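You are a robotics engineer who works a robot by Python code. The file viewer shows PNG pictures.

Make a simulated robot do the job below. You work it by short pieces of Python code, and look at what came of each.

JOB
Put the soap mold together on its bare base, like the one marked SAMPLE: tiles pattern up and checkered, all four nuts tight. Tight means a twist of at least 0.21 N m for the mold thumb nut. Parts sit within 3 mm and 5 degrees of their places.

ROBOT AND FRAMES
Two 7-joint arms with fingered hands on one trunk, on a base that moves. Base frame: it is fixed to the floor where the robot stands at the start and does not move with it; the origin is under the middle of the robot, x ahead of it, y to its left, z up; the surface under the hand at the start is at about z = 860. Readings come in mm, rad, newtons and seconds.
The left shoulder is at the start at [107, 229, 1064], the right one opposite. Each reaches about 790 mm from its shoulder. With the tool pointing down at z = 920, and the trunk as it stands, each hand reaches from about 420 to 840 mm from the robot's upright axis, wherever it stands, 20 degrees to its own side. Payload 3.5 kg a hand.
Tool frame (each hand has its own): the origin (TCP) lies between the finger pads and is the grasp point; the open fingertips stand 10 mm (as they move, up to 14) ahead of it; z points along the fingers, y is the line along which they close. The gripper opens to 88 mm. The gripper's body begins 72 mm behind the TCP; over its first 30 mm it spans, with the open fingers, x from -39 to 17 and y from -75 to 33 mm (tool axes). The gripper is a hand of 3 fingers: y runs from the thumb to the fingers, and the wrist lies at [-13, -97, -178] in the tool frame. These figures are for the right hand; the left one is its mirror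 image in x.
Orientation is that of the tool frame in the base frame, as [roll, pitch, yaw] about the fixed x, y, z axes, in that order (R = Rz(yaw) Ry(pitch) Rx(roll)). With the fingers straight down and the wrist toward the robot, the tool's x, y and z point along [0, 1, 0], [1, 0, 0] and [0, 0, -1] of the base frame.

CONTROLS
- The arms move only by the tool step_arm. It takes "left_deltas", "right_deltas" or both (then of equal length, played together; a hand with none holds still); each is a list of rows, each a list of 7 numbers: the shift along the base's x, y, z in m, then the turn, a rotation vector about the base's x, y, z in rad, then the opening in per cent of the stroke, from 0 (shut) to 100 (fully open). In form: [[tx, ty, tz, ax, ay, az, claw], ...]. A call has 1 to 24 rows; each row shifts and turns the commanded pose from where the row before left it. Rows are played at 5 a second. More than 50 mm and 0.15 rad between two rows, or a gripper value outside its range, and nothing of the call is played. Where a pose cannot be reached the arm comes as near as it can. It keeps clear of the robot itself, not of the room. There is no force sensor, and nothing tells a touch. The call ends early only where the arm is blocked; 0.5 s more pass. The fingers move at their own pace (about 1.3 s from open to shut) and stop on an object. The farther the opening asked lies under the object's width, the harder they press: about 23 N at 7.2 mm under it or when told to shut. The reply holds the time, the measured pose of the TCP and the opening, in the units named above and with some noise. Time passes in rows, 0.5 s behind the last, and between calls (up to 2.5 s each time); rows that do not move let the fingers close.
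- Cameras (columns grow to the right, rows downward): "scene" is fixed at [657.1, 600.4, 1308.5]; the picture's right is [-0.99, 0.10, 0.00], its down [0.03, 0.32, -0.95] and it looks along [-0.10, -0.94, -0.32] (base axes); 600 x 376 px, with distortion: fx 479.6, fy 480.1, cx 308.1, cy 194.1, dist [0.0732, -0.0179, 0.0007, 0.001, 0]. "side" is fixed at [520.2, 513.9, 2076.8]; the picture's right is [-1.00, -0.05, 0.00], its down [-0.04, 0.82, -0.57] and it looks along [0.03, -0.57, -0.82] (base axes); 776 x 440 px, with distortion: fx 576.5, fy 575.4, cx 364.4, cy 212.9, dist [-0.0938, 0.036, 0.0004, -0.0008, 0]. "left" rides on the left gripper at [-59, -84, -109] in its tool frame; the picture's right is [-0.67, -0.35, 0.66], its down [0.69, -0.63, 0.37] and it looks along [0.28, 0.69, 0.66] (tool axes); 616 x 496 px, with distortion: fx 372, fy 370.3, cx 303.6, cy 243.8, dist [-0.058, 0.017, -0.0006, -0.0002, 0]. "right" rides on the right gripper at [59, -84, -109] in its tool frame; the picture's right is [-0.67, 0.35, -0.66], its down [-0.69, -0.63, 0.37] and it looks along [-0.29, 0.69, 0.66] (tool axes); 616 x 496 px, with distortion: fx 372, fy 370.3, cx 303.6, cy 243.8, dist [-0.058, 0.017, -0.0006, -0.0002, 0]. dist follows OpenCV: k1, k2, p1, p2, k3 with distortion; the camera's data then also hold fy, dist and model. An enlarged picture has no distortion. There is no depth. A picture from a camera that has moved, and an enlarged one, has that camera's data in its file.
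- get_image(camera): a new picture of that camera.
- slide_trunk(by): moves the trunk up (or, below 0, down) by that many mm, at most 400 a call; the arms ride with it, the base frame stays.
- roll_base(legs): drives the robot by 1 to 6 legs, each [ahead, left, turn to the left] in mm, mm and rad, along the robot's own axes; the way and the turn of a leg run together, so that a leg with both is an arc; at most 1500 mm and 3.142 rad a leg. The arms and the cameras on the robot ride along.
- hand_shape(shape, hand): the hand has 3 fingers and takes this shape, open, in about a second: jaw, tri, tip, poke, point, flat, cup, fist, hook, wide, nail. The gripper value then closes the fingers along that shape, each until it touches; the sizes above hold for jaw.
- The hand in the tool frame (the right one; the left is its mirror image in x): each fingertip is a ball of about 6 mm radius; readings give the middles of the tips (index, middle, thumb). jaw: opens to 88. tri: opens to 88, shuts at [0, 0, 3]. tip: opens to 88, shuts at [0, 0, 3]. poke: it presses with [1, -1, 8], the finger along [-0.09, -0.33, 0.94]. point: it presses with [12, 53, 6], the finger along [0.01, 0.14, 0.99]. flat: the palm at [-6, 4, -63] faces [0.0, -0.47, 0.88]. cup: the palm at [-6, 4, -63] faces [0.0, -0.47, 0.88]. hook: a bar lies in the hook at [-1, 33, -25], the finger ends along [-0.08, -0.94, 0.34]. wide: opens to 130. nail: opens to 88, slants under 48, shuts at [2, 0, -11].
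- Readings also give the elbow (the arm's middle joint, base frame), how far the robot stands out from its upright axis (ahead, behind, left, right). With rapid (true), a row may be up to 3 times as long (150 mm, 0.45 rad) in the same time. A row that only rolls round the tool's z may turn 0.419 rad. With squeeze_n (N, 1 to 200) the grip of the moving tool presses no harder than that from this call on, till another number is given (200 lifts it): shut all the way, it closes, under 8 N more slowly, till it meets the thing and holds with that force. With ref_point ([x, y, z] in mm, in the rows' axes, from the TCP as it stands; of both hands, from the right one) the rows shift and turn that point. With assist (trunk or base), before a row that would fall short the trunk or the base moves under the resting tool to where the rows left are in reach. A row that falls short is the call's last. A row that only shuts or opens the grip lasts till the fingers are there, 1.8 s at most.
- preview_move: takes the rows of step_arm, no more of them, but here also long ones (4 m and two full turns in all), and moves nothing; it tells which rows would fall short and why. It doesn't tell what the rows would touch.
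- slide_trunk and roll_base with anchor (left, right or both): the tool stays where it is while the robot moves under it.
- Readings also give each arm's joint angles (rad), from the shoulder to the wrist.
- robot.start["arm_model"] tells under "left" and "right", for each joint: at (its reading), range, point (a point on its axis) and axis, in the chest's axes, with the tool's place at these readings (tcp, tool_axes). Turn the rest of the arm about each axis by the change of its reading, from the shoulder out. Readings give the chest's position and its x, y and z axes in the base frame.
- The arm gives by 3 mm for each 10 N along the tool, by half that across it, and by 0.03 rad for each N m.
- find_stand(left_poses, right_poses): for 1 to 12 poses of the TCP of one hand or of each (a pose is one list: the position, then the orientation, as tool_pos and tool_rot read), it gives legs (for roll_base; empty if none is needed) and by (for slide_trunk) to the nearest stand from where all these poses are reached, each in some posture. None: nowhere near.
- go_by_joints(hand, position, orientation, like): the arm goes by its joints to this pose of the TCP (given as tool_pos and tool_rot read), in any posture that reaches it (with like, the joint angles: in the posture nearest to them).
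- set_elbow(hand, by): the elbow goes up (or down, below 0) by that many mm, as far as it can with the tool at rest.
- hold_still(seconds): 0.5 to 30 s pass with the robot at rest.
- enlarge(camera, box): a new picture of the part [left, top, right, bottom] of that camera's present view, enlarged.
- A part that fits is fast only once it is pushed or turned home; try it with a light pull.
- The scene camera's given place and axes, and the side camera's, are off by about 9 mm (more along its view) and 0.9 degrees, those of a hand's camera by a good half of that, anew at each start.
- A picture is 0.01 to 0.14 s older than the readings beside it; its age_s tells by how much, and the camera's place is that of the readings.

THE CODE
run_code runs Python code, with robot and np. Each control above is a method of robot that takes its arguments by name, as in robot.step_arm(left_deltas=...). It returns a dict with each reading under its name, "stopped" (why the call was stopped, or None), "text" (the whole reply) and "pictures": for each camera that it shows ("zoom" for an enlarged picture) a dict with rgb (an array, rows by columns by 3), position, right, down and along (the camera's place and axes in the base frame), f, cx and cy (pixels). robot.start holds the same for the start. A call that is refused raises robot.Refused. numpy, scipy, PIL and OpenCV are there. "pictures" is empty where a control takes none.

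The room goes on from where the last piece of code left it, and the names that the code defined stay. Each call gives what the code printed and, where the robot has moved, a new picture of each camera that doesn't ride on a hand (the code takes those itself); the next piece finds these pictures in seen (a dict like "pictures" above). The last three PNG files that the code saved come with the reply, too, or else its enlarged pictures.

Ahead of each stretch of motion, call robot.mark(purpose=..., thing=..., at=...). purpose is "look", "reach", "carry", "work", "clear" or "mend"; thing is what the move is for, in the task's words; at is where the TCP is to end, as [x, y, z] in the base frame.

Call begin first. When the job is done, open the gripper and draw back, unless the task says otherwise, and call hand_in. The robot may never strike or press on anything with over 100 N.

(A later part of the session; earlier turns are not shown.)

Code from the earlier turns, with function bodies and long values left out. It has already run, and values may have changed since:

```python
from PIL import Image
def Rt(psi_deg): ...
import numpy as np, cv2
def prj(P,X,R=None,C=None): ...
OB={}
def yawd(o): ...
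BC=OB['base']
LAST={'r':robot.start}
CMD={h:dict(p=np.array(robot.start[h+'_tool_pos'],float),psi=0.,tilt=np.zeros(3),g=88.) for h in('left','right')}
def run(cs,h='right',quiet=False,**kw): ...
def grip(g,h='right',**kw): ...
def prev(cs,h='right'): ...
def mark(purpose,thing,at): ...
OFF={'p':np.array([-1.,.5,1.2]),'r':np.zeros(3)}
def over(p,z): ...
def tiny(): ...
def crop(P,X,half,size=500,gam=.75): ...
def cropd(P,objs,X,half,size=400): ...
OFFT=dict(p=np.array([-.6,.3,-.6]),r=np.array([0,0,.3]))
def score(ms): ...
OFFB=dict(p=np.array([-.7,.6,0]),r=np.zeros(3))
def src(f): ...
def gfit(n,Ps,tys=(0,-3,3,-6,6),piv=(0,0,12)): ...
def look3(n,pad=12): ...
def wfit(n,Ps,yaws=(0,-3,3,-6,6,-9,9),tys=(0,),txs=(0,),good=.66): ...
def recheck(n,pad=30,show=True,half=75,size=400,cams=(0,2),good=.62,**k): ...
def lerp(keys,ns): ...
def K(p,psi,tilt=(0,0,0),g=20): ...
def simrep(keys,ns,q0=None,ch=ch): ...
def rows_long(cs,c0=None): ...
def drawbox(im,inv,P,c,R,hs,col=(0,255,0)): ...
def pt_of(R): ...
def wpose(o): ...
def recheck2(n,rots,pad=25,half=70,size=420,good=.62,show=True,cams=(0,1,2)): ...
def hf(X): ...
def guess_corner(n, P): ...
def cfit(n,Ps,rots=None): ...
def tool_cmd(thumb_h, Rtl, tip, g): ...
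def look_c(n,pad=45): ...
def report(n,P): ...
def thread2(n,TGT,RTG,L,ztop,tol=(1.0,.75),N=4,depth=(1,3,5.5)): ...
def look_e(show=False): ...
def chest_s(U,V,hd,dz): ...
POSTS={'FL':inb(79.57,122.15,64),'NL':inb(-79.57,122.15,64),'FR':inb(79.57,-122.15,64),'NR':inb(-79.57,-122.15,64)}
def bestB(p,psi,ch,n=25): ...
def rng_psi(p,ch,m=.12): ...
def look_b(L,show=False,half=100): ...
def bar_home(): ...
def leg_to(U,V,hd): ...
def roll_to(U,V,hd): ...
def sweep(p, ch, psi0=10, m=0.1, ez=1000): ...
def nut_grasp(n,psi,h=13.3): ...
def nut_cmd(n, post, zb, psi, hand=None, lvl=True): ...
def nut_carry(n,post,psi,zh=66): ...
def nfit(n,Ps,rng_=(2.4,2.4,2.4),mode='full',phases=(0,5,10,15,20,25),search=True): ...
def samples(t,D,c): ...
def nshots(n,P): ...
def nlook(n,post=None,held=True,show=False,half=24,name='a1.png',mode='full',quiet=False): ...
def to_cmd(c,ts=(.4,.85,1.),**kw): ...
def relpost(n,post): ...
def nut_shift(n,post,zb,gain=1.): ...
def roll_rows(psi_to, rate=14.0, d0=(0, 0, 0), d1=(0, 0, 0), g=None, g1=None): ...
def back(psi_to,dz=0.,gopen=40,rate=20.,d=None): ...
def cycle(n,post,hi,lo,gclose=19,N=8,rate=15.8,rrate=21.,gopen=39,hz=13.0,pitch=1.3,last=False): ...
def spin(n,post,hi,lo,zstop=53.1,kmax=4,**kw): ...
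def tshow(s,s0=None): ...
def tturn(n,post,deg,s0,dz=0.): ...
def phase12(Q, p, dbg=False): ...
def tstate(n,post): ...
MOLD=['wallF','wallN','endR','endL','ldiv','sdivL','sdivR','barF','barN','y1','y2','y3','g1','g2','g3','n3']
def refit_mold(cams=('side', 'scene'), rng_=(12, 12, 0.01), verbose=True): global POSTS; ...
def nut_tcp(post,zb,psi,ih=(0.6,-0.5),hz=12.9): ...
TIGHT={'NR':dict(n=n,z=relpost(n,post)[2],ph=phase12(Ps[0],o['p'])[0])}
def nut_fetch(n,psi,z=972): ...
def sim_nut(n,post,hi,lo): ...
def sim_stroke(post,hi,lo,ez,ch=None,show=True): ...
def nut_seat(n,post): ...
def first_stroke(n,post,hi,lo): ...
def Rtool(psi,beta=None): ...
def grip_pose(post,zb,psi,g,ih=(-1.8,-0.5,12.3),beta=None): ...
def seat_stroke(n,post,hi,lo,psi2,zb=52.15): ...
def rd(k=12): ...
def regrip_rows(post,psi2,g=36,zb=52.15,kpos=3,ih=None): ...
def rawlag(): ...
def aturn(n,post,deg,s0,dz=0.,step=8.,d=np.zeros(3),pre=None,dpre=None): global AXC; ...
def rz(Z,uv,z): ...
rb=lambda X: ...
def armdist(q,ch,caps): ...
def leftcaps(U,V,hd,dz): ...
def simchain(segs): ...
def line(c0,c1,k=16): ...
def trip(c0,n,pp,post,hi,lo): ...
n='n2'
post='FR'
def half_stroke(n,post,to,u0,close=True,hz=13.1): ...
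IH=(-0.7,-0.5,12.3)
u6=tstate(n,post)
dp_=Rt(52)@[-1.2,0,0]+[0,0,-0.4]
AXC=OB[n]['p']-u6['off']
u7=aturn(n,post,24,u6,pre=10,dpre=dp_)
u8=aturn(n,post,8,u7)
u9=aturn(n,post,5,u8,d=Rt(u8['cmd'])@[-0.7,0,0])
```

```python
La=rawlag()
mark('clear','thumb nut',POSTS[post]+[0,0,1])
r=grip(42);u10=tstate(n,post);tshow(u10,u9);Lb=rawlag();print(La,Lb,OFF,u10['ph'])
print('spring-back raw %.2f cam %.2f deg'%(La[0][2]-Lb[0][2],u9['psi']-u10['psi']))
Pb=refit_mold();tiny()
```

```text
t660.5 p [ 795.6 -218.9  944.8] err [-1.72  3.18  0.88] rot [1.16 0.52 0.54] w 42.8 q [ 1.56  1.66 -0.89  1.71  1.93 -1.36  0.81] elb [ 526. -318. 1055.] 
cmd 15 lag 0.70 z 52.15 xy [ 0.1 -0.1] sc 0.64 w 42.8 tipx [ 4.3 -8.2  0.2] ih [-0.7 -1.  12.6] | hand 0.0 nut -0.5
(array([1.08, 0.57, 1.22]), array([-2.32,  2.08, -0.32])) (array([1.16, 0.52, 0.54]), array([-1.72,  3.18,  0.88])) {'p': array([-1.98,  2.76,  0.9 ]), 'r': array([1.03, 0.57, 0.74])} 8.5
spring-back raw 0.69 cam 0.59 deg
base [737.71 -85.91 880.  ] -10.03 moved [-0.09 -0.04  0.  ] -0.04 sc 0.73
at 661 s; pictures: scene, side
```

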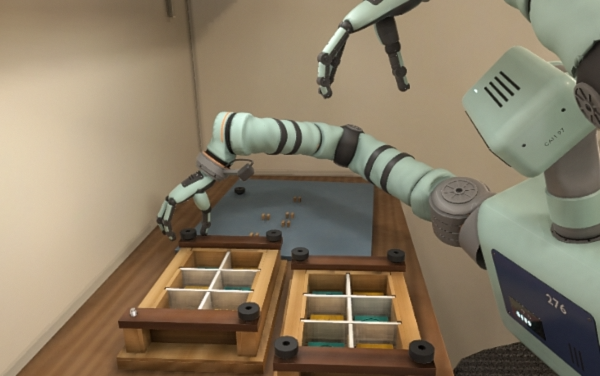

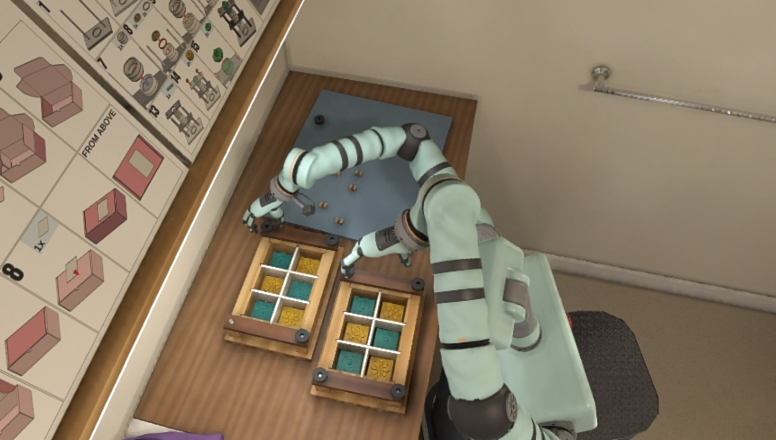

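```python
TIGHT['FR']=dict(z=52.15,phase=(u10['ph']-yawd(BC))%30,tq=.37)
OFFT['p']=np.array([-2.4,1.7,0.2]);OFFB['p']=np.array([-1.6,1.6,0.]);OFFB['r']=np.array([0.,0.,0.])
n='n1';post='FL';o=OB[n];hi,lo=90,-68
for pp in(-30,-45):
    sg,ce=trip(K(over(CMD['right']['p'],972),15),n,pp,post,hi,lo);simchain([('rise',line(CMD['right'],K(over(CMD['right']['p'],972),15),4))]+sg)
tiny()
```

```text
rise       [ 1.66  1.62 -0.89  1.63  2.01 -1.53  0.84] elb [ 535. -306. 1060.] minz 1055 minV -314 mg 0.82 j4 err 0.0 d 274
to n1      [ 1.48  1.91 -1.05  0.78  2.13 -1.4   0.4 ] elb [ 467. -353. 1077.] minz 1063 minV -362 mg 0.54 j2 err 0.0 d 289
down       [ 1.28  1.97 -1.28  0.98  2.28 -0.99  0.32] elb [ 452. -362. 1075.] minz 1075 minV -361 mg 0.58 j5 err 0.0 d 300
up         [ 1.48  1.91 -1.04  0.78  2.13 -1.4   0.4 ] elb [ 467. -353. 1077.] minz 1076 minV -360 mg 0.59 j2 err 0.0 d 299
to FL      [ 1.99  0.77 -0.94  0.68  2.54 -1.94 -0.32] elb [ 618.  -67. 1056.] minz 1045 minV -362 mg 0.32 j5 err 0.0 d 218
down       [ 1.93  0.79 -0.94  0.75  2.51 -1.88 -0.34] elb [ 622.  -78. 1041.] minz 1041 minV -77 mg 0.33 j5 err 0.0 d 202
stroke     [ 2.34  0.51 -1.87  0.75  2.46 -2.29  2.76] elb [ 575.   23. 1115.] minz 1038 minV -145 mg 0.25 j7 err 0.0 d 89
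back       [ 1.93  0.79 -0.95  0.75  2.52 -1.87 -0.34] elb [ 622.  -78. 1042.] minz 1039 minV -145 mg 0.34 j5 err 0.0 d 89
end        [ 2.06  1.03 -1.31  1.41  1.82 -1.45  1.14] elb [ 611. -139. 1081.] minz 1039 minV -145 mg 0.39 j5 err 0.0 d 152
rise       [ 1.66  1.62 -0.89  1.63  2.01 -1.53  0.84] elb [ 535. -306. 1060.] minz 1055 minV -314 mg 0.82 j4 err 0.0 d 274
to n1      [ 1.48  1.92 -1.03  0.88  1.94 -1.44  0.79] elb [ 465. -354. 1078.] minz 1063 minV -361 mg 0.54 j2 err 0.0 d 288
down       [ 1.29  1.97 -1.25  1.06  2.   -1.06  0.79] elb [ 452. -361. 1077.] minz 1076 minV -361 mg 0.59 j2 err 0.0 d 300
up         [ 1.48  1.92 -1.03  0.88  1.94 -1.44  0.79] elb [ 465. -354. 1078.] minz 1078 minV -360 mg 0.59 j2 err 0.0 d 299
to FL      [ 1.99  0.76 -0.92  0.68  2.53 -1.95 -0.32] elb [ 619.  -67. 1055.] minz 1043 minV -362 mg 0.33 j5 err 0.0 d 218
down       [ 1.93  0.78 -0.92  0.75  2.5  -1.88 -0.33] elb [ 622.  -77. 1040.] minz 1039 minV -76 mg 0.34 j5 err 0.0 d 202
stroke     [ 2.33  0.51 -1.85  0.75  2.46 -2.31  2.76] elb [ 576.   22. 1114.] minz 1037 minV -145 mg 0.24 j7 err 0.0 d 90
back       [ 1.93  0.79 -0.93  0.75  2.51 -1.88 -0.34] elb [ 622.  -77. 1041.] minz 1037 minV -145 mg 0.36 j5 err 0.0 d 90
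end        [ 2.04  1.03 -1.29  1.41  1.82 -1.47  1.14] elb [ 612. -139. 1078.] minz 1038 minV -145 mg 0.40 j5 err 0.0 d 152
at 661 s; pictures: none, as the robot has not moved
```

```python
Ps=nut_fetch(n,-30)
```

```text
pred end [ 1.31  1.95 -1.21  0.91  2.26 -1.09  0.33] elb [ 457. -359. 1074.] minz 1056 minV -362 margin 0.54 j2 err 0.0
14 every row is in reach
t663.8 p [ 718.  -634.4  904.6] err [-1.77  1.16 -0.75] rot [ 1.27 -0.55  0.74] w 42.7 q [ 1.29  1.96 -1.18  0.89  2.31 -1.11  0.3 ] elb [ 458. -358. 1069.] 
loc n=22/22 med=0.02 in=100% true [ 718.64 -633.89  905.1 ] off [-1.14  1.68 -0.25] [ 1.22 -0.52  0.64] dv [-0.14 -0.31  0.44] [-0.05  0.07  0.  ]
n1 [ 716.32 -633.76  870.24] 0.69
t664.8 p [ 716.6 -634.   883.6] err [-1.97  1.5  -0.19] rot [ 1.35 -0.42  0.81] w 37.2 q [ 1.24  1.97 -1.23  0.93  2.33 -1.01  0.28] elb [ 455. -360. 1072.] 
t666.1 p [ 716.5 -634.   883.7] err [-2.07  1.5  -0.09] rot [ 1.25 -0.36  0.81] w 24.9 q [ 1.24  1.97 -1.23  0.93  2.33 -1.01  0.29] elb [ 455. -360. 1072.] 
[[4.9, 17.0, 2.0], [-9.2, 16.4, 3.1], [0.4, -18.5, 1.8]]
nut n1 sc 0.64 n=[67, 51, 59] inhand [-0.96  0.45 13.98] tilt(tool) [0.4 0.7] phase 10.0 in-hand phase 9.8 off [-2.24  2.96  1.01]
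at 666 s; pictures: scene, side, a1.png
```

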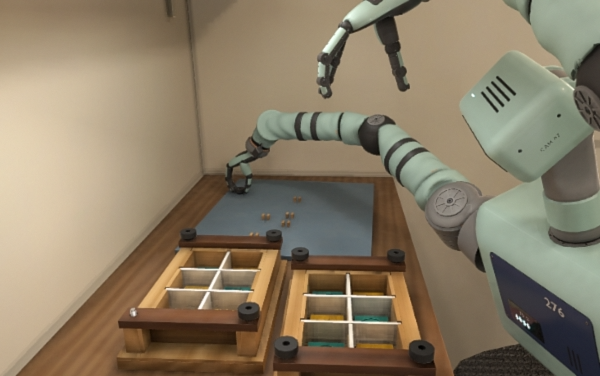

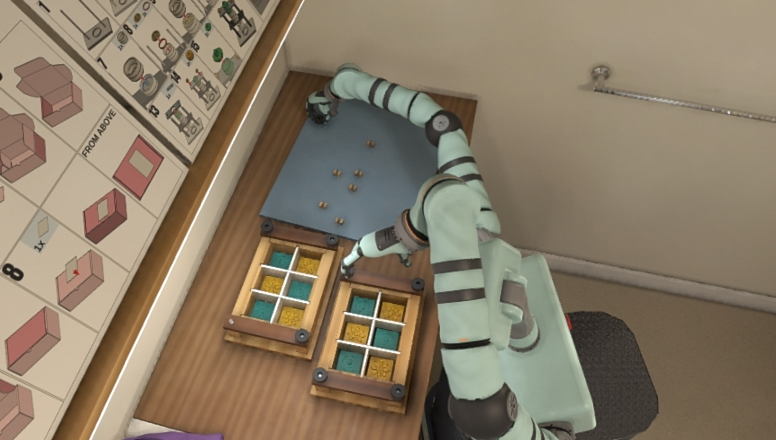

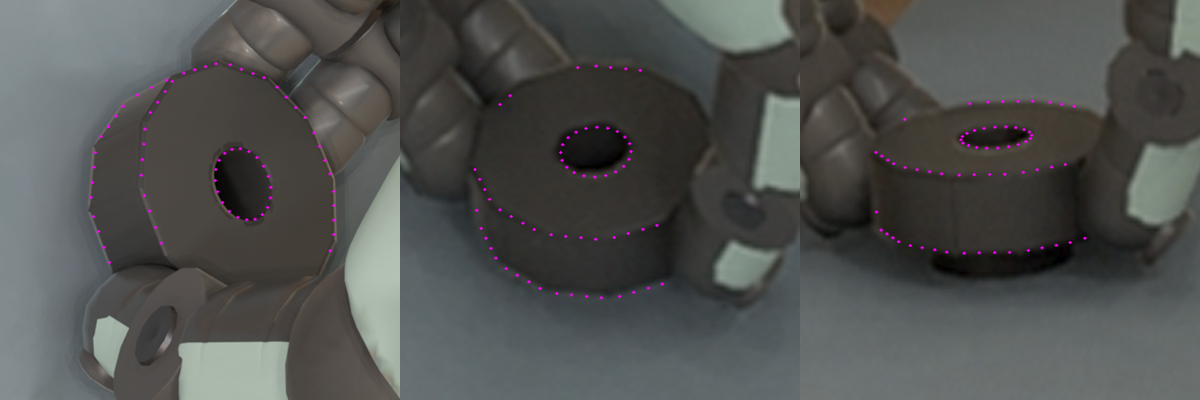

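```python
NBIAS=np.zeros(3)
r=nut_carry(n,post,hi);Ps=nlook(n,post,show=True)
```

```text
pred end [ 1.96  0.78 -0.89  0.72  2.5  -1.94 -0.3 ] elb [ 623.  -73. 1043.] minz 1036 minV -361 margin 0.35 j5 err 0.0
20 every row is in reach
t671.2 p [836.3  18.9 960.7] err [-1.68  0.45  0.72] rot [-0.04  1.09  0.38] w 26.5 q [ 1.98  0.78 -0.96  0.69  2.57 -1.94 -0.33] elb [ 622.  -72. 1048.] 
nut n1 sc 0.66 n=[63, 30, 18] inhand [-2.67 -0.53 14.65] tilt(tool) [-0.3  0.5] phase 10.5 in-hand phase 10.1 off [-2.12  1.11  0.1 ]
    rel post [ 1.14 -1.29 65.38] tilt [1.3 0.8]
at 671 s; pictures: scene, side, a1.png
```

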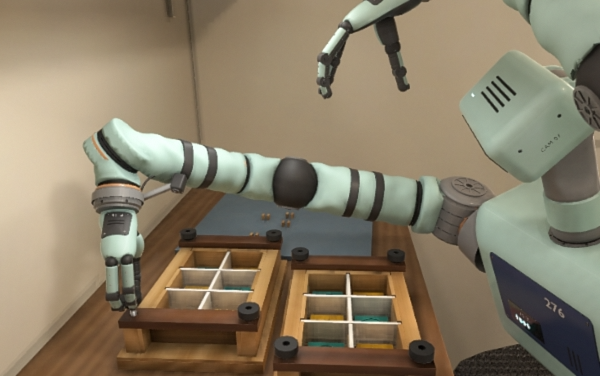

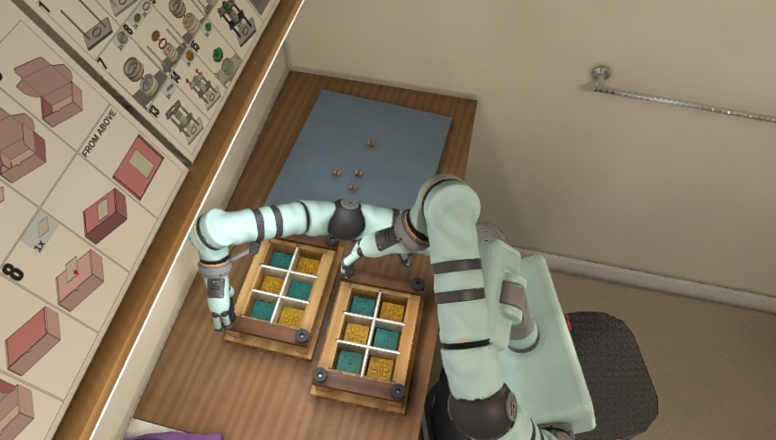

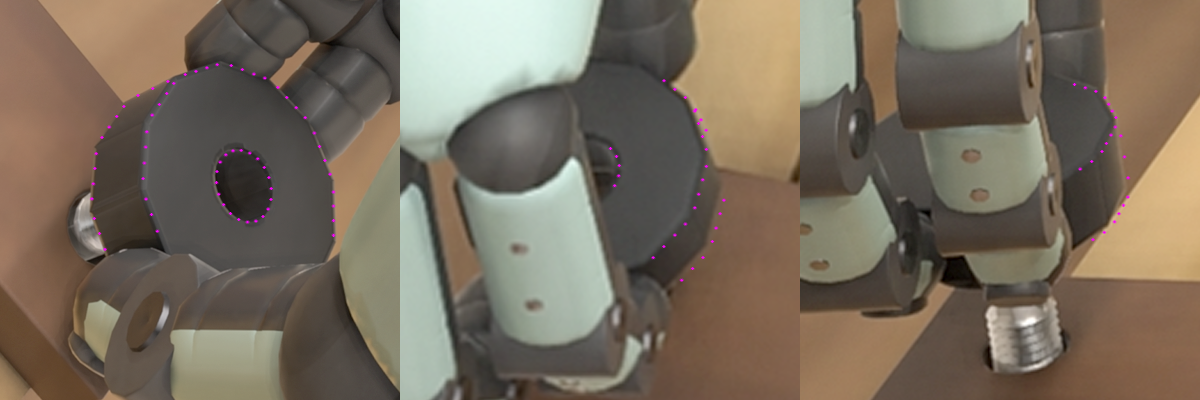

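```python
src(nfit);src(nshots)
p_all=OB[n]['p'].copy();R_all=OB[n]['R'].copy()
ms=nfit(n,Ps[1:],mode='xyy');print('fixed only',relpost(n,post),score(ms))
ims=[]
for Q in Ps:
    im,back_=crop(Q,POSTS[post]+[0,0,-2],20,450);im=np.ascontiguousarray(im)
    uv0=prj(Q,(POSTS[post]+[0,0,-2])[None])[0][0];z_=prj(Q,(POSTS[post]+[0,0,-2])[None])[1][0];s_=450/(40*Q['f']/z_)
    th=np.linspace(0,2*np.pi,24,endpoint=False)
    for zz,rr_,col in[(52-64,4.6,(0,255,0)),(60-64,4,(255,255,0))]:
        X=POSTS[post]+np.stack([rr_*np.cos(th),rr_*np.sin(th),zz+0*th],1)
        for u in (prj(Q,X)[0]-uv0)*s_+225: cv2.circle(im,(int(round(u[0])),int(round(u[1]))),1,col,-1)
    ims.append(im)
Image.fromarray(np.vstack([np.hstack(ims),np.hstack([cropd(Q,[OB[n]],OB[n]['p']+[0,0,7],20,450) for Q in Ps])])).save('a1.png')
p_fix=OB[n]['p'].copy();OB[n]['p']=p_all;OB[n]['R']=R_all
```

```text
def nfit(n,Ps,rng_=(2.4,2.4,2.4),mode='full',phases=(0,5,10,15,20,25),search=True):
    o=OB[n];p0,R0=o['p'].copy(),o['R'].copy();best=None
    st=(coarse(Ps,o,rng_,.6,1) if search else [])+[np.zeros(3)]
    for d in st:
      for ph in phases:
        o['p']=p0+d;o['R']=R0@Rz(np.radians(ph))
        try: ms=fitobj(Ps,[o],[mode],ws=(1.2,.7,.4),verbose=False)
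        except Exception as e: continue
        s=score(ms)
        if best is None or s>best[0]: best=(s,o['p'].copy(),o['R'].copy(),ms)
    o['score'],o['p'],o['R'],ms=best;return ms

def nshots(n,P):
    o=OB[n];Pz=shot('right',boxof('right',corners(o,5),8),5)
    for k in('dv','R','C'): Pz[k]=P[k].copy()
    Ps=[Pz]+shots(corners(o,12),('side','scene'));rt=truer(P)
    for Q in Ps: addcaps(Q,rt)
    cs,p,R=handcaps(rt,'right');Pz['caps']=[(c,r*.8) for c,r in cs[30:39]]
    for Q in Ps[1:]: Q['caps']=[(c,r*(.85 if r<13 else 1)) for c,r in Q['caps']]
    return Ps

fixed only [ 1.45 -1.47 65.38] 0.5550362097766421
at 671 s; pictures: a1.png
```

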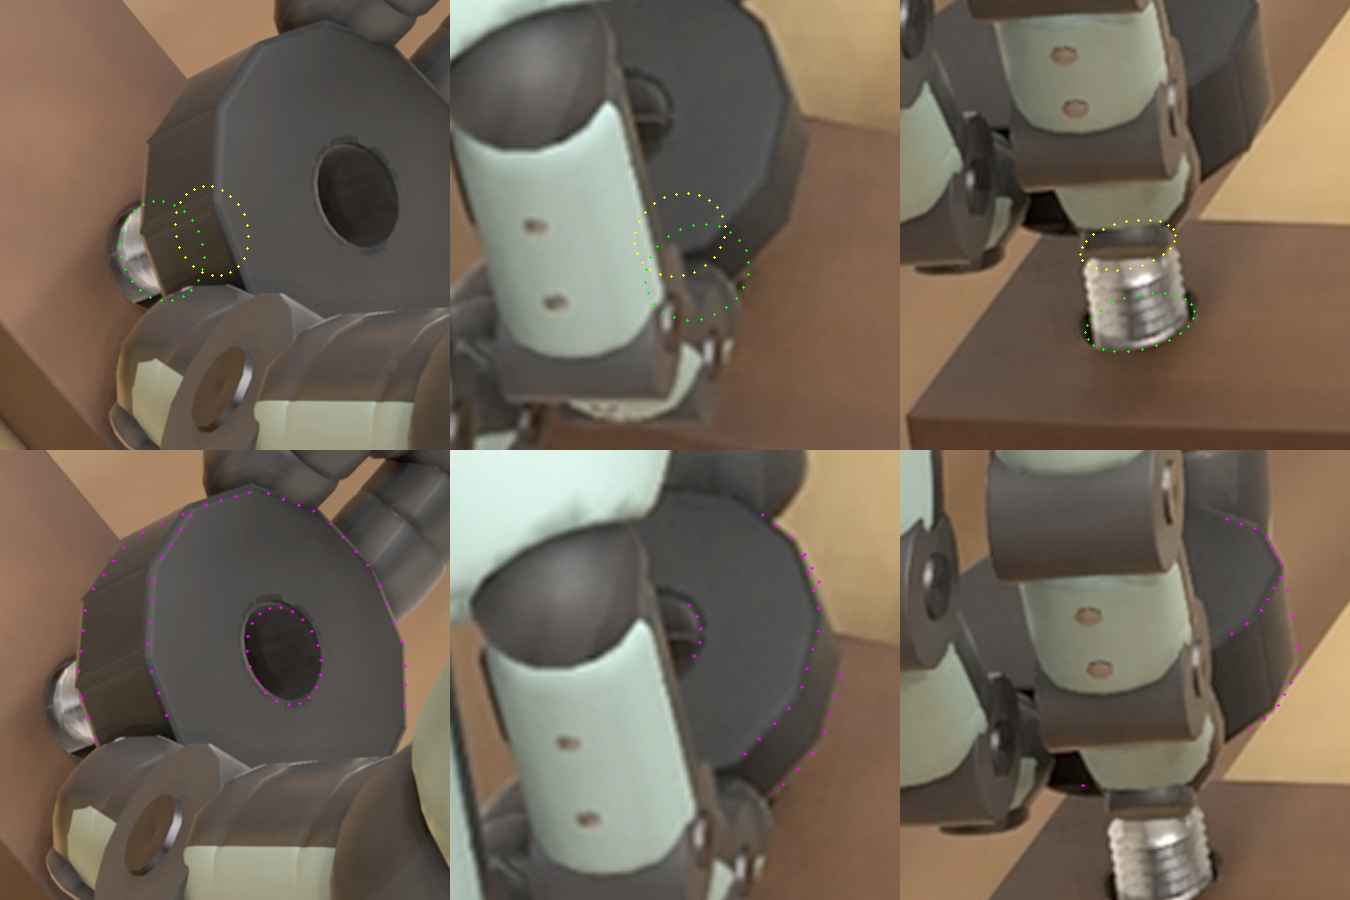

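```python
OB[n]['p']=(p_all+p_fix)/2
Ps=nut_seat(n,post);print(LAST['r']['right_joint angles'],LAST['r']['right_width'])
```

```text
nut n1 sc 0.63 n=[63, 26, 19] inhand [-3.1  -0.31 15.03] tilt(tool) [-0.7 -0. ] phase 13.0 in-hand phase 12.6 off [-2.76  1.05 -0.21]
    rel post [-0.39  0.22 60.71] tilt [1.8 0.3]
nut n1 sc 0.63 n=[63, 29, 20] inhand [-2.85 -0.48 15.2 ] tilt(tool) [ 0.5 -1.2] phase 12.4 in-hand phase 12.0 off [-3.05  1.32 -0.12]
    rel post [-0.7   0.07 56.82] tilt [ 0.9 -1.1]
[1.958, 0.791, -0.956, 0.73, 2.555, -1.913, -0.326] 24.1
at 673 s; pictures: scene, side, a1.png
```

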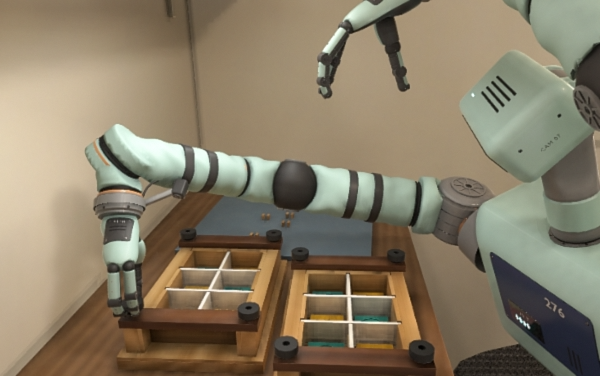

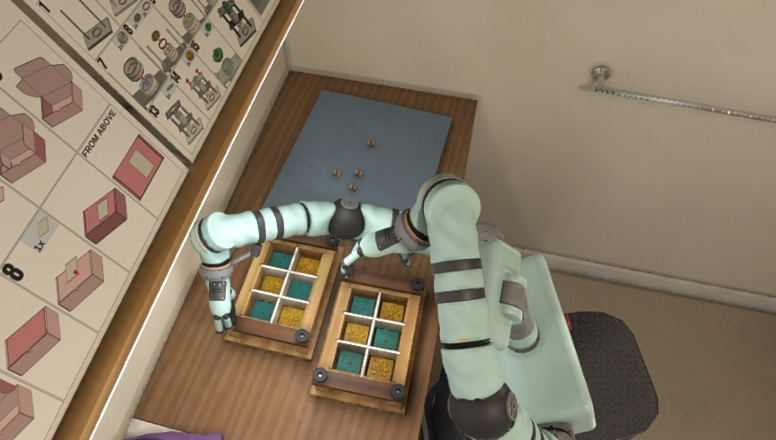

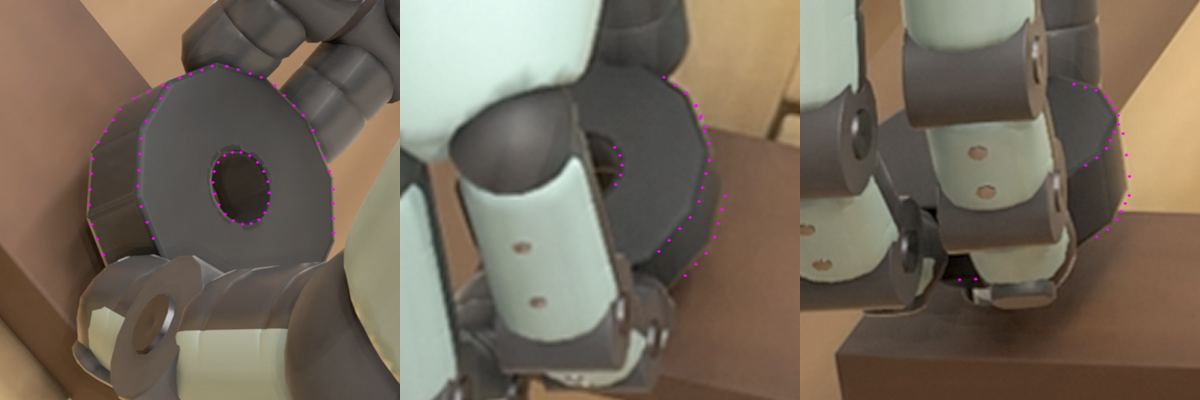

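```python
Ps=first_stroke(n,post,hi,lo);print(LAST['r']['right_joint angles'],LAST['r']['right_elbow'])
```

```text
t677.1 p [840.4  21.  951.4] err [-2.47  1.03  0.3 ] rot [ 0.75 -1.3   0.52] w 24.2 q [ 2.34  0.55 -1.82  0.8   2.41 -2.3   2.78] elb [ 581.   11. 1114.] 
t680.6 p [835.9  21.4 950.2] err [-3.84  1.45  0.8 ] rot [0.54 1.55 0.66] w 39.6 q [ 1.94  0.76 -0.88  0.69  2.52 -1.96 -0.32] elb [ 625.  -72. 1036.] 
nut n1 sc 0.62 n=[75, 50, 24] inhand [-0.63 -1.42 12.85] tilt(tool) [1.3 0.1] phase 10.4 in-hand phase 9.6 off [-3.48  1.56  0.11]
    rel post [-0.75 -0.4  56.63] tilt [ 0.4 -0.5]
[1.939, 0.763, -0.876, 0.695, 2.517, -1.957, -0.319] [601.4, -183.2, 1036.0]
at 681 s; pictures: scene, side, a1.png
```

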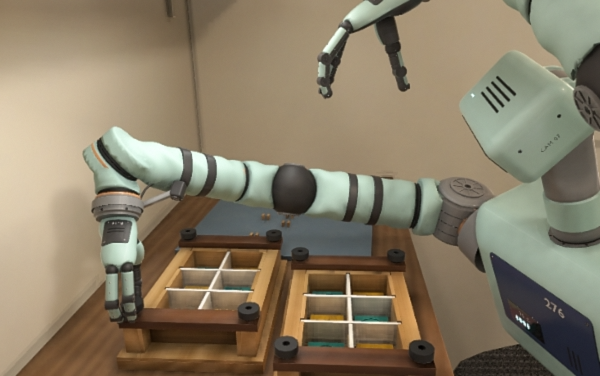

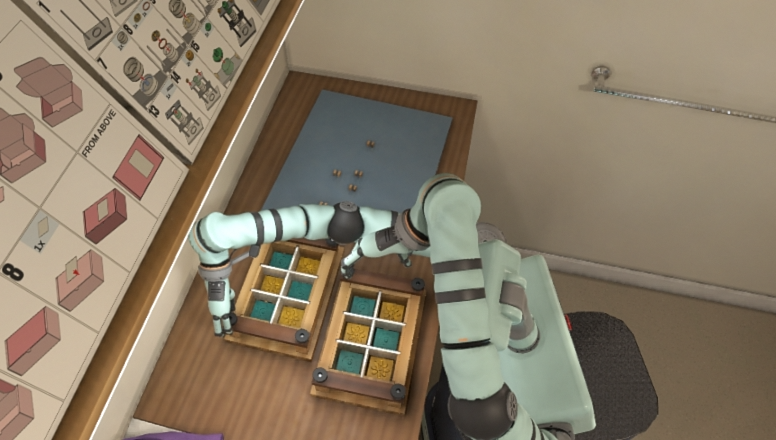

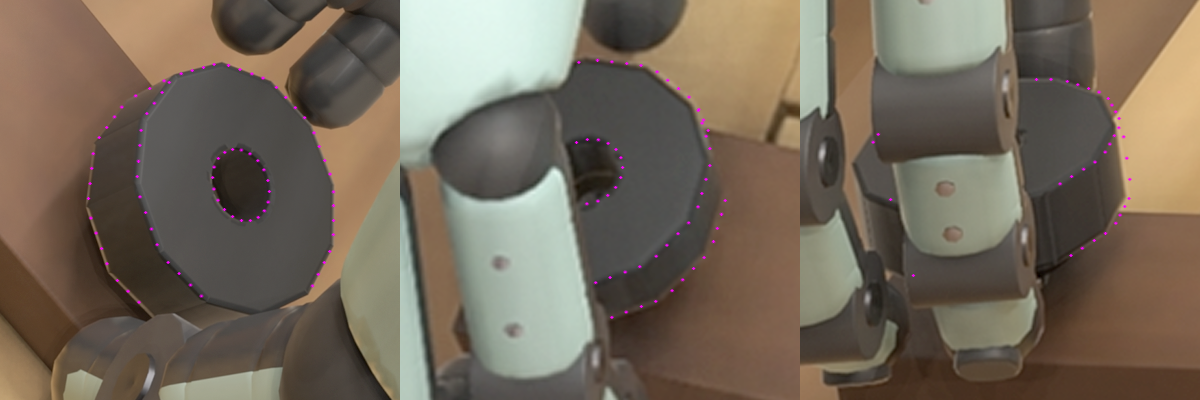

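```python
NBIAS=np.array([-0.7,-0.35,0]);mark('work','thumb nut',POSTS[post]+[0,0,1])
spin(n,post,hi,lo,kmax=3,rrate=22.,zstop=52.95,hz=13.1)
```

```text
t687.3 p [835.6  21.  949.1] err [-4.14  1.49  0.27] rot [0.09 0.97 0.72] w 39.9 q [ 1.93  0.77 -0.89  0.71  2.51 -1.94 -0.33] elb [ 623.  -71. 1038.] 
   z 56.63 -> [-0.85 -0.56 56.2 ] sc 0.62 phase 6.5 inhand [-0.96 -1.51 12.75]
t694.0 p [836.1  20.5 948.8] err [-4.05  1.46  0.54] rot [0.25 1.43 0.72] w 37.4 q [ 1.95  0.77 -0.91  0.7   2.53 -1.94 -0.33] elb [ 622.  -74. 1038.] 
   z 56.20 -> [-0.71 -0.08 55.33] sc 0.64 phase 3.6 inhand [-0.77 -0.58 13.37]
t700.7 p [837.7  19.8 948.2] err [-2.45  0.76  0.51] rot [0.2  1.32 0.38] w 36.1 q [ 1.95  0.79 -0.94  0.72  2.55 -1.92 -0.33] elb [ 622.  -72. 1040.] 
   z 55.33 -> [-0.71  0.01 54.77] sc 0.64 phase 3.9 inhand [-0.89  0.03 13.6 ]
at 701 s; pictures: scene, side, a1.png
```

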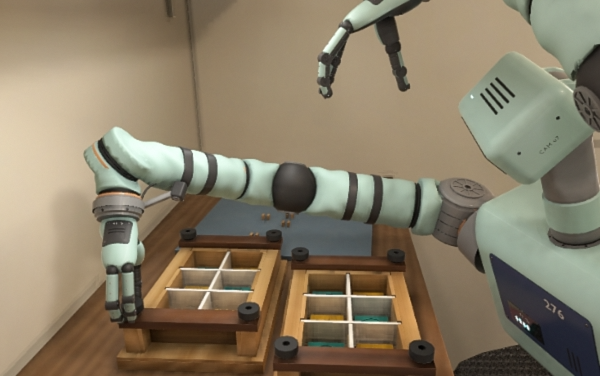

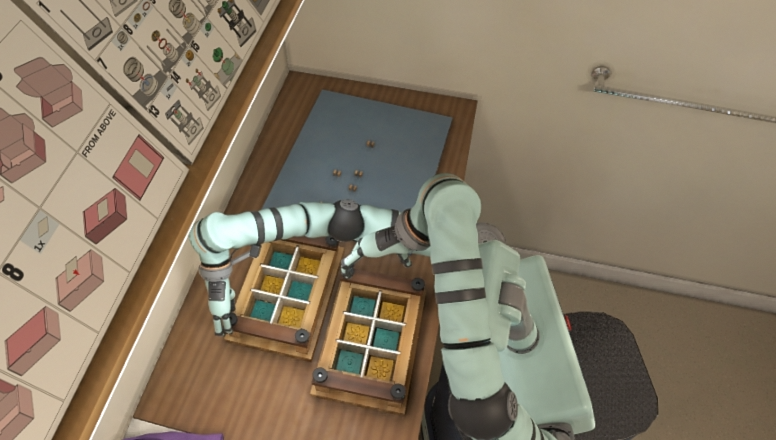

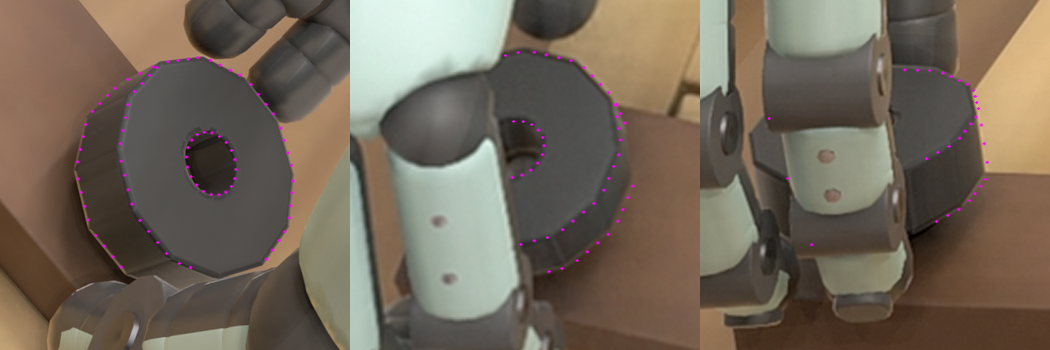

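```python
NBIAS=np.array([-0.75,-0.2,0])
spin(n,post,hi,lo,kmax=5,rrate=22.,zstop=52.5,hz=13.1)
```

```text
t707.4 p [837.2  21.8 947.8] err [-2.95  2.4   1.05] rot [0.2  1.2  0.66] w 39.1 q [ 1.96  0.78 -0.95  0.71  2.55 -1.91 -0.35] elb [ 623.  -75. 1039.] 
   z 54.77 -> [-0.63 -0.05 54.28] sc 0.65 phase 2.6 inhand [-0.06 -1.05 12.4 ]
t713.9 p [837.3  19.8 947.3] err [-2.38  0.76  0.63] rot [0.31 1.21 0.66] w 38.2 q [ 1.94  0.78 -0.92  0.72  2.53 -1.92 -0.33] elb [ 621.  -77. 1038.] 
   z 54.28 -> [-0.64 -0.2  53.98] sc 0.60 phase 2.1 inhand [-0.93  0.2  13.15]
t720.7 p [835.9  21.4 946.6] err [-3.78  1.73  0.5 ] rot [-0.04  1.55  0.55] w 39.0 q [ 1.95  0.78 -0.94  0.71  2.54 -1.92 -0.34] elb [ 622.  -70. 1037.] 
   z 53.98 -> [-0.62 -0.11 53.23] sc 0.64 phase 1.8 inhand [-1.15 -1.07 13.05]
t727.3 p [836.   20.4 945.7] err [-3.68  1.09  0.17] rot [0.31 1.32 0.49] w 39.2 q [ 1.94  0.78 -0.95  0.71  2.55 -1.9  -0.35] elb [ 622.  -73. 1041.] 
   z 53.23 -> [-0.79 -0.26 52.88] sc 0.61 phase 3.2 inhand [-0.81 -0.61 12.61]
t734.0 p [834.9  21.  945.7] err [-4.78  1.69  0.74] rot [0.09 1.2  0.38] w 37.7 q [ 1.93  0.78 -0.92  0.73  2.52 -1.91 -0.34] elb [ 625.  -76. 1040.] 
   z 52.88 -> [-0.63 -0.4  52.57] sc 0.61 phase 1.4 inhand [-1.25 -0.85 12.29]
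at 734 s; pictures: scene, side, a1.png
```

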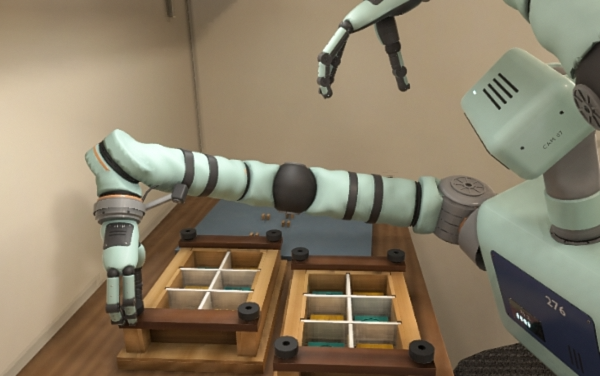

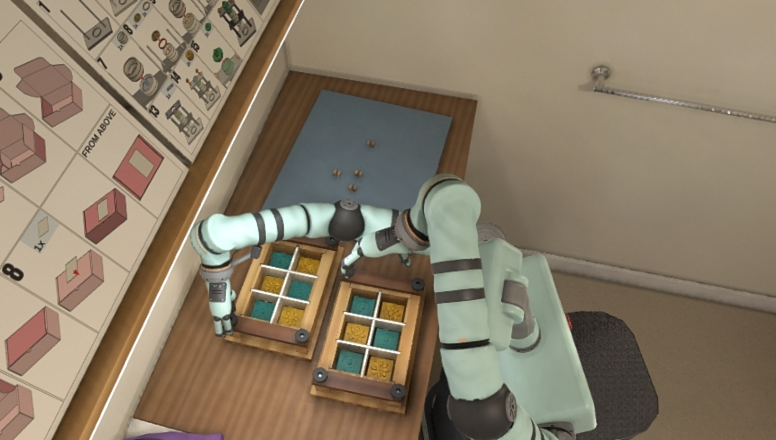

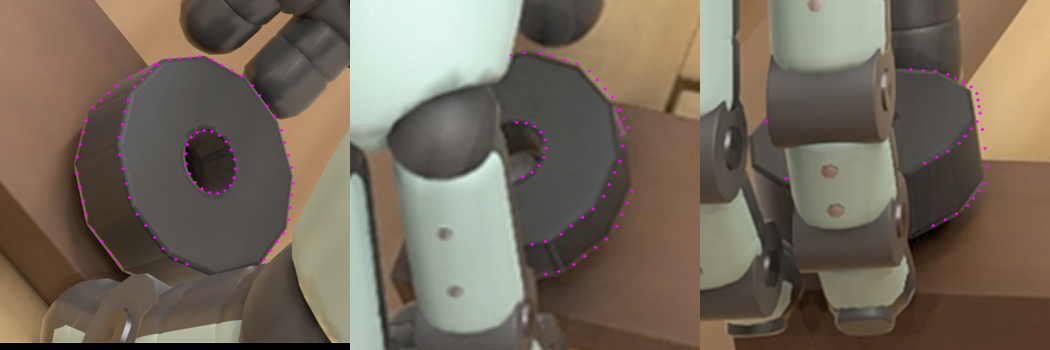

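```python
v0=tstate(n,post);tshow(v0);print(v0['ph'],v0['pc']);RAW0=rawlag()
v1=half_stroke(n,post,-20,v0);print(v1['ph'],v1['pc'])
```

```text
cmd 90 lag 0.50 z 52.44 xy [-0.6 -0.2] sc 0.61 w 37.7 tipx [  5.1 -10.6   0. ] ih [-1.3 -0.7 12.4]
2.0 0.5156020139591724
cmd -20 lag 0.47 z 52.38 xy [-0.5  0.2] sc 0.59 w 21.8 tipx [ 5.5 -9.6  0.5] ih [-0.7  0.5 12.8]
   hand 110.0 nut deficit (mod 30) 7.0 raw (array([ 1.37, -0.77,  0.3 ]), array([-3.31,  1.79,  0.84])) [[5.5, 16.9, 3.4], [-9.6, 17.3, 3.3], [0.5, -18.3, 3.1]]
19.0 0.3883221284918934
at 737 s; pictures: scene, side, a1.png
```

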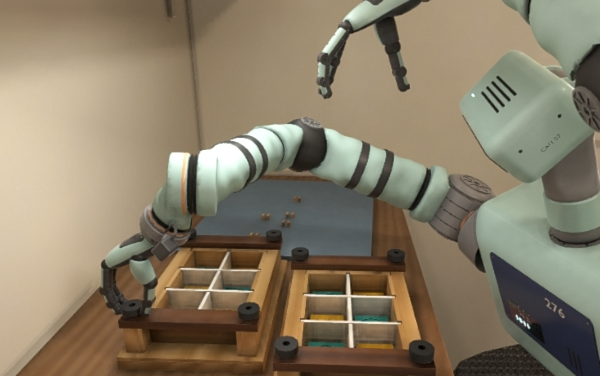

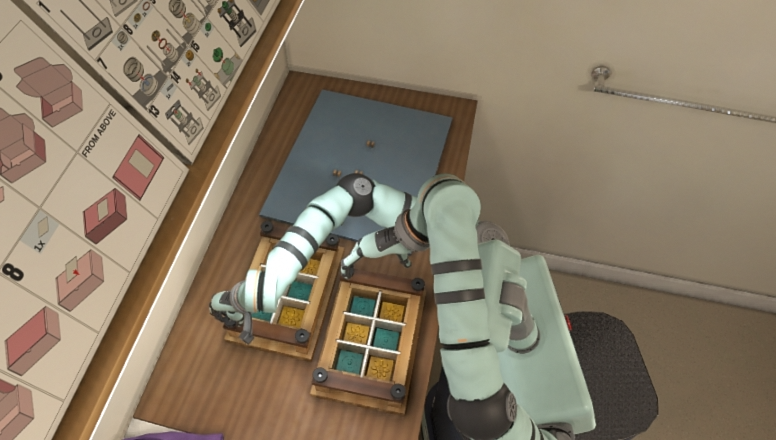

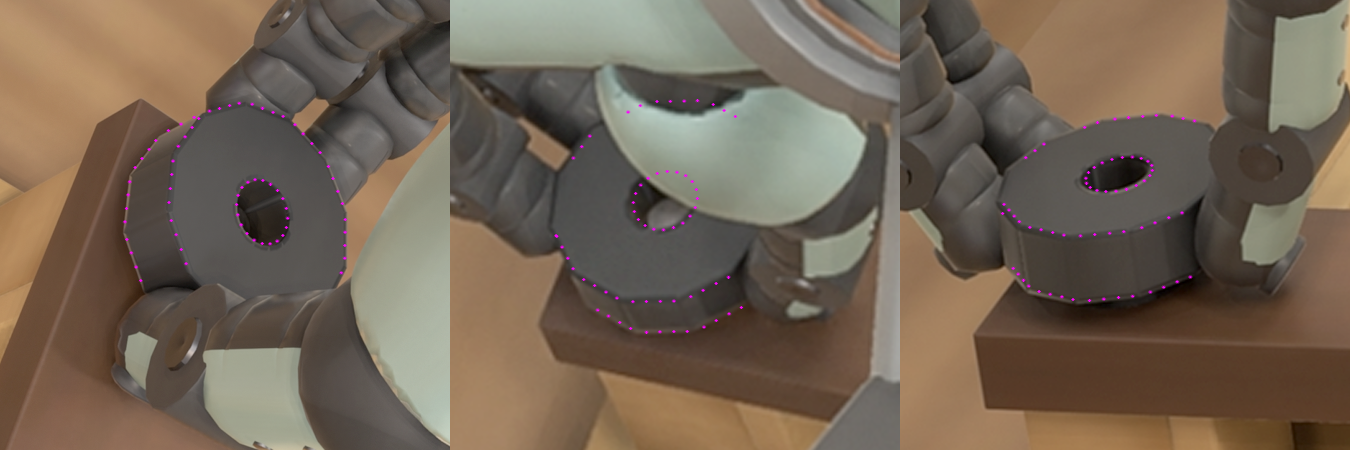

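```python
v2=half_stroke(n,post,-48,v1,close=False);print(v2['ph'],v2['pc'])
```

```text
cmd -48 lag 0.24 z 52.49 xy [-0.6 -0.2] sc 0.70 w 21.8 tipx [ 5.9 -8.2 -0.3] ih [-1.7  1.  13.5]
   hand 28.0 nut deficit (mod 30) 6.5 raw (array([ 0.68, -0.62,  0.17]), array([-2.81,  2.19,  0.04])) [[5.9, 16.6, 3.7], [-8.2, 17.3, 2.8], [-0.3, -18.0, 3.0]]
27.5 0.495271693158326
at 738 s; pictures: scene, side, a1.png
```

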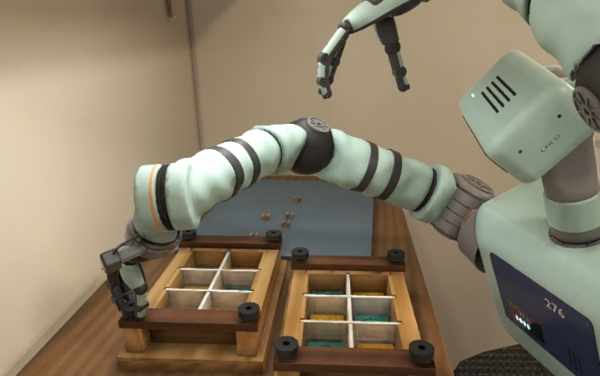

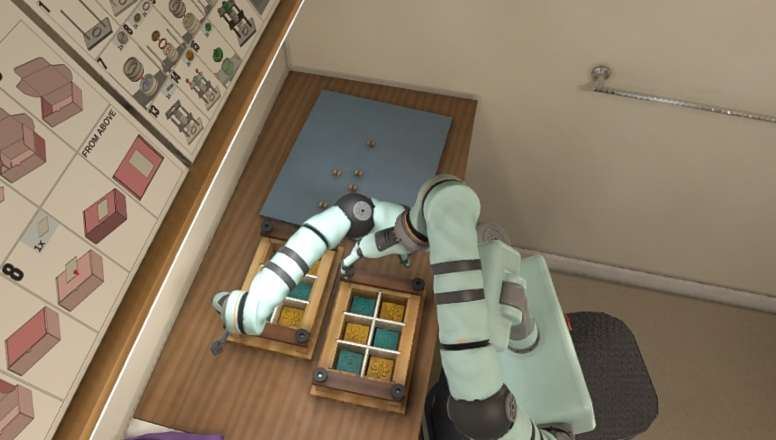

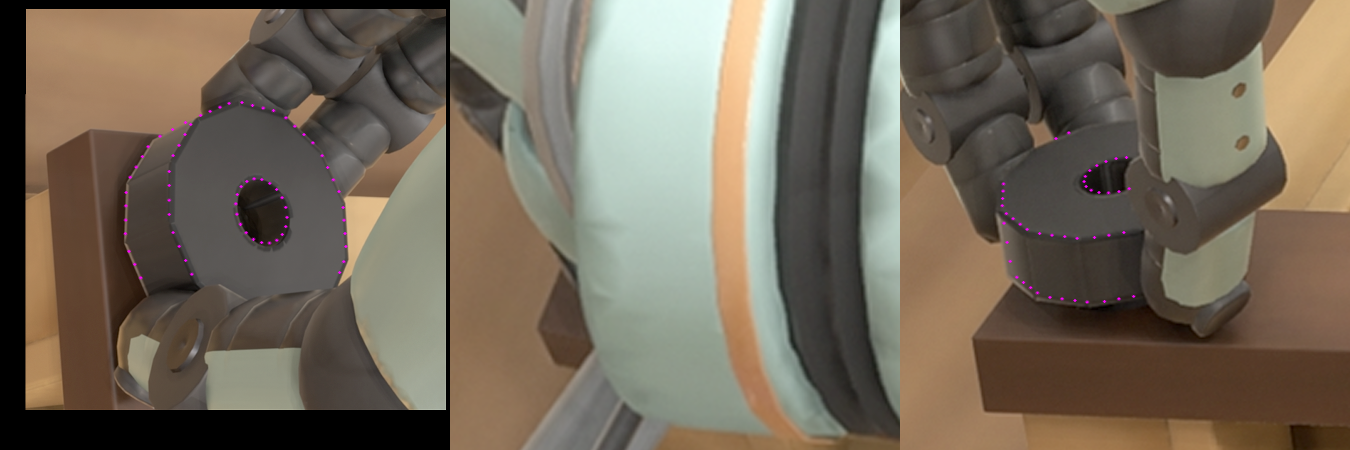

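```python
if 'n1' not in MOLD: MOLD.append('n1')
def reset_grip(n,post,psi2,offp,offr,zb=52.2):
    OFF['p']=np.array(offp,float);OFF['r']=np.array(offr,float)
    c1=grip_pose(post,zb,psi2,36,ih=IH);c0=dict(CMD['right']);c=dict(c0,g=41);cs=[c]
    if np.linalg.norm(c0['tilt'])<.02:
        CMD['right']=c;cs+=roll_rows(psi2-7,22.,d0=(c1['p']-c0['p'])*[.5,.5,0]);CMD['right']=c0;cs.append(c1)
    else:
        CMD['right']=c;cs+=regrip_rows(post,psi2,kpos=3,zb=zb);CMD['right']=c0
    assert prev(cs);r=run(cs);s=tstate(n,post);tshow(s);print(s['ph'],s['pc'],OFF,rawlag())
    Image.fromarray(np.hstack([cropd(Q,[OB[n]],OB[n]['p']+[0,0,7],30,450) for Q in s['Ps']])).save('a1.png');return s
NBIAS=np.array([-0.6,-0.2,0]);IH=(-0.4,-0.5,12.3)
v3=reset_grip(n,post,70.,(-3.2,1.7,0.2),(0.6,1.15,0.5));RAW0=rawlag()
```

```text
9 every row is in reach
t741.8 p [836.   21.3 944.2] err [-3.68  2.07 -0.12] rot [0.39 1.1  0.48] w 35.1 q [ 1.88  0.97 -1.    1.11  2.3  -1.53 -0.04] elb [ 623. -130. 1035.] 
cmd 70 lag 0.42 z 52.10 xy [-0.2 -0.2] sc 0.64 w 35.1 tipx [ 5.5 -8.   0.4] ih [-1.1 -0.6 12.8]
26.5 0.5673011465748555 {'p': array([-3.67,  1.58,  0.57]), 'r': array([0.48, 1.08, 0.47])} (array([0.39, 1.1 , 0.48]), array([-3.68,  2.07, -0.12]))
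at 742 s; pictures: scene, side, a1.png
```

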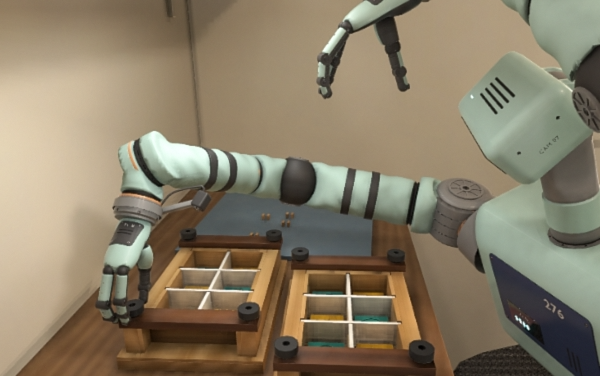

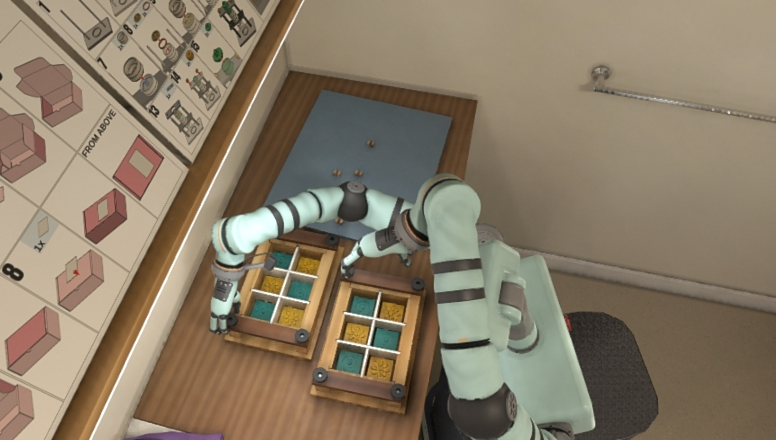

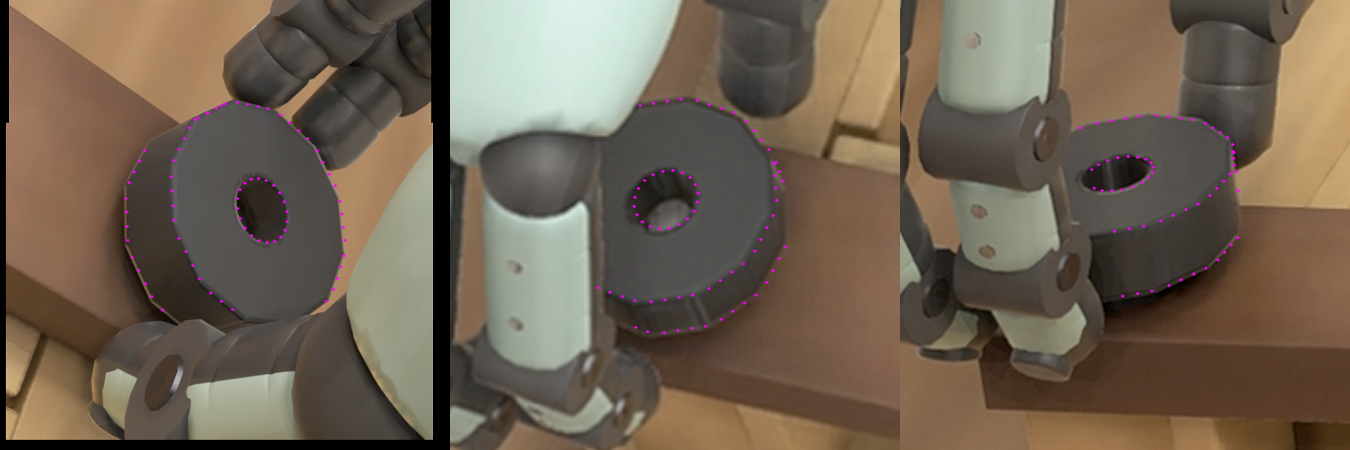

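```python
def thumbinfo(s):
    out=[]
    for nm,t,base in zip(('index','middle','thumb'),s['tips'],(0,0,180)):
        v=t[:2]-s['ih'][:2];al=np.degrees(np.arctan2(v[0],v[1])) if base==0 else np.degrees(np.arctan2(v[0],-v[1]))
        az=s['psi']+(al if base==0 else -al);out.append('%s ang %.0f r %.1f to-corner %.1f'%(nm,al,np.linalg.norm(v),(az-s['ph'])%30))
    print('   '+' | '.join(out))
AXC=OB[n]['p']-v3['off'];AXC[2]=CMD['right']['p'][2]
mark('work','thumb nut',POSTS[post]+[0,0,0.5])
v4=aturn(n,post,24,v3,pre=10,dpre=Rt(70)@[-0.8,0,0]+[0,0,-0.5]);thumbinfo(v4)
```

```text
cmd 46 lag 0.50 z 51.83 xy [ 0.1 -0.3] sc 0.65 w 16.2 tipx [ 6.8 -9.8 -2.9] ih [-2.4 -0.8 13. ] | hand 24.0 nut 16.5
   raw rot [0.72 0.93 0.53] pos err [-4.32  1.83  1.18] give in tool [ 0.29 -0.62 -1.3 ] tips [[6.8, 13.7, 3.9], [-9.8, 15.8, 3.3], [-2.9, -19.8, 2.2]] ph 10.0 pc 0.41
   index ang 32 r 17.2 to-corner 9.0 | middle ang -24 r 18.2 to-corner 12.7 | thumb ang -1 r 19.0 to-corner 8.0
at 744 s; pictures: scene, side, a1.png
```

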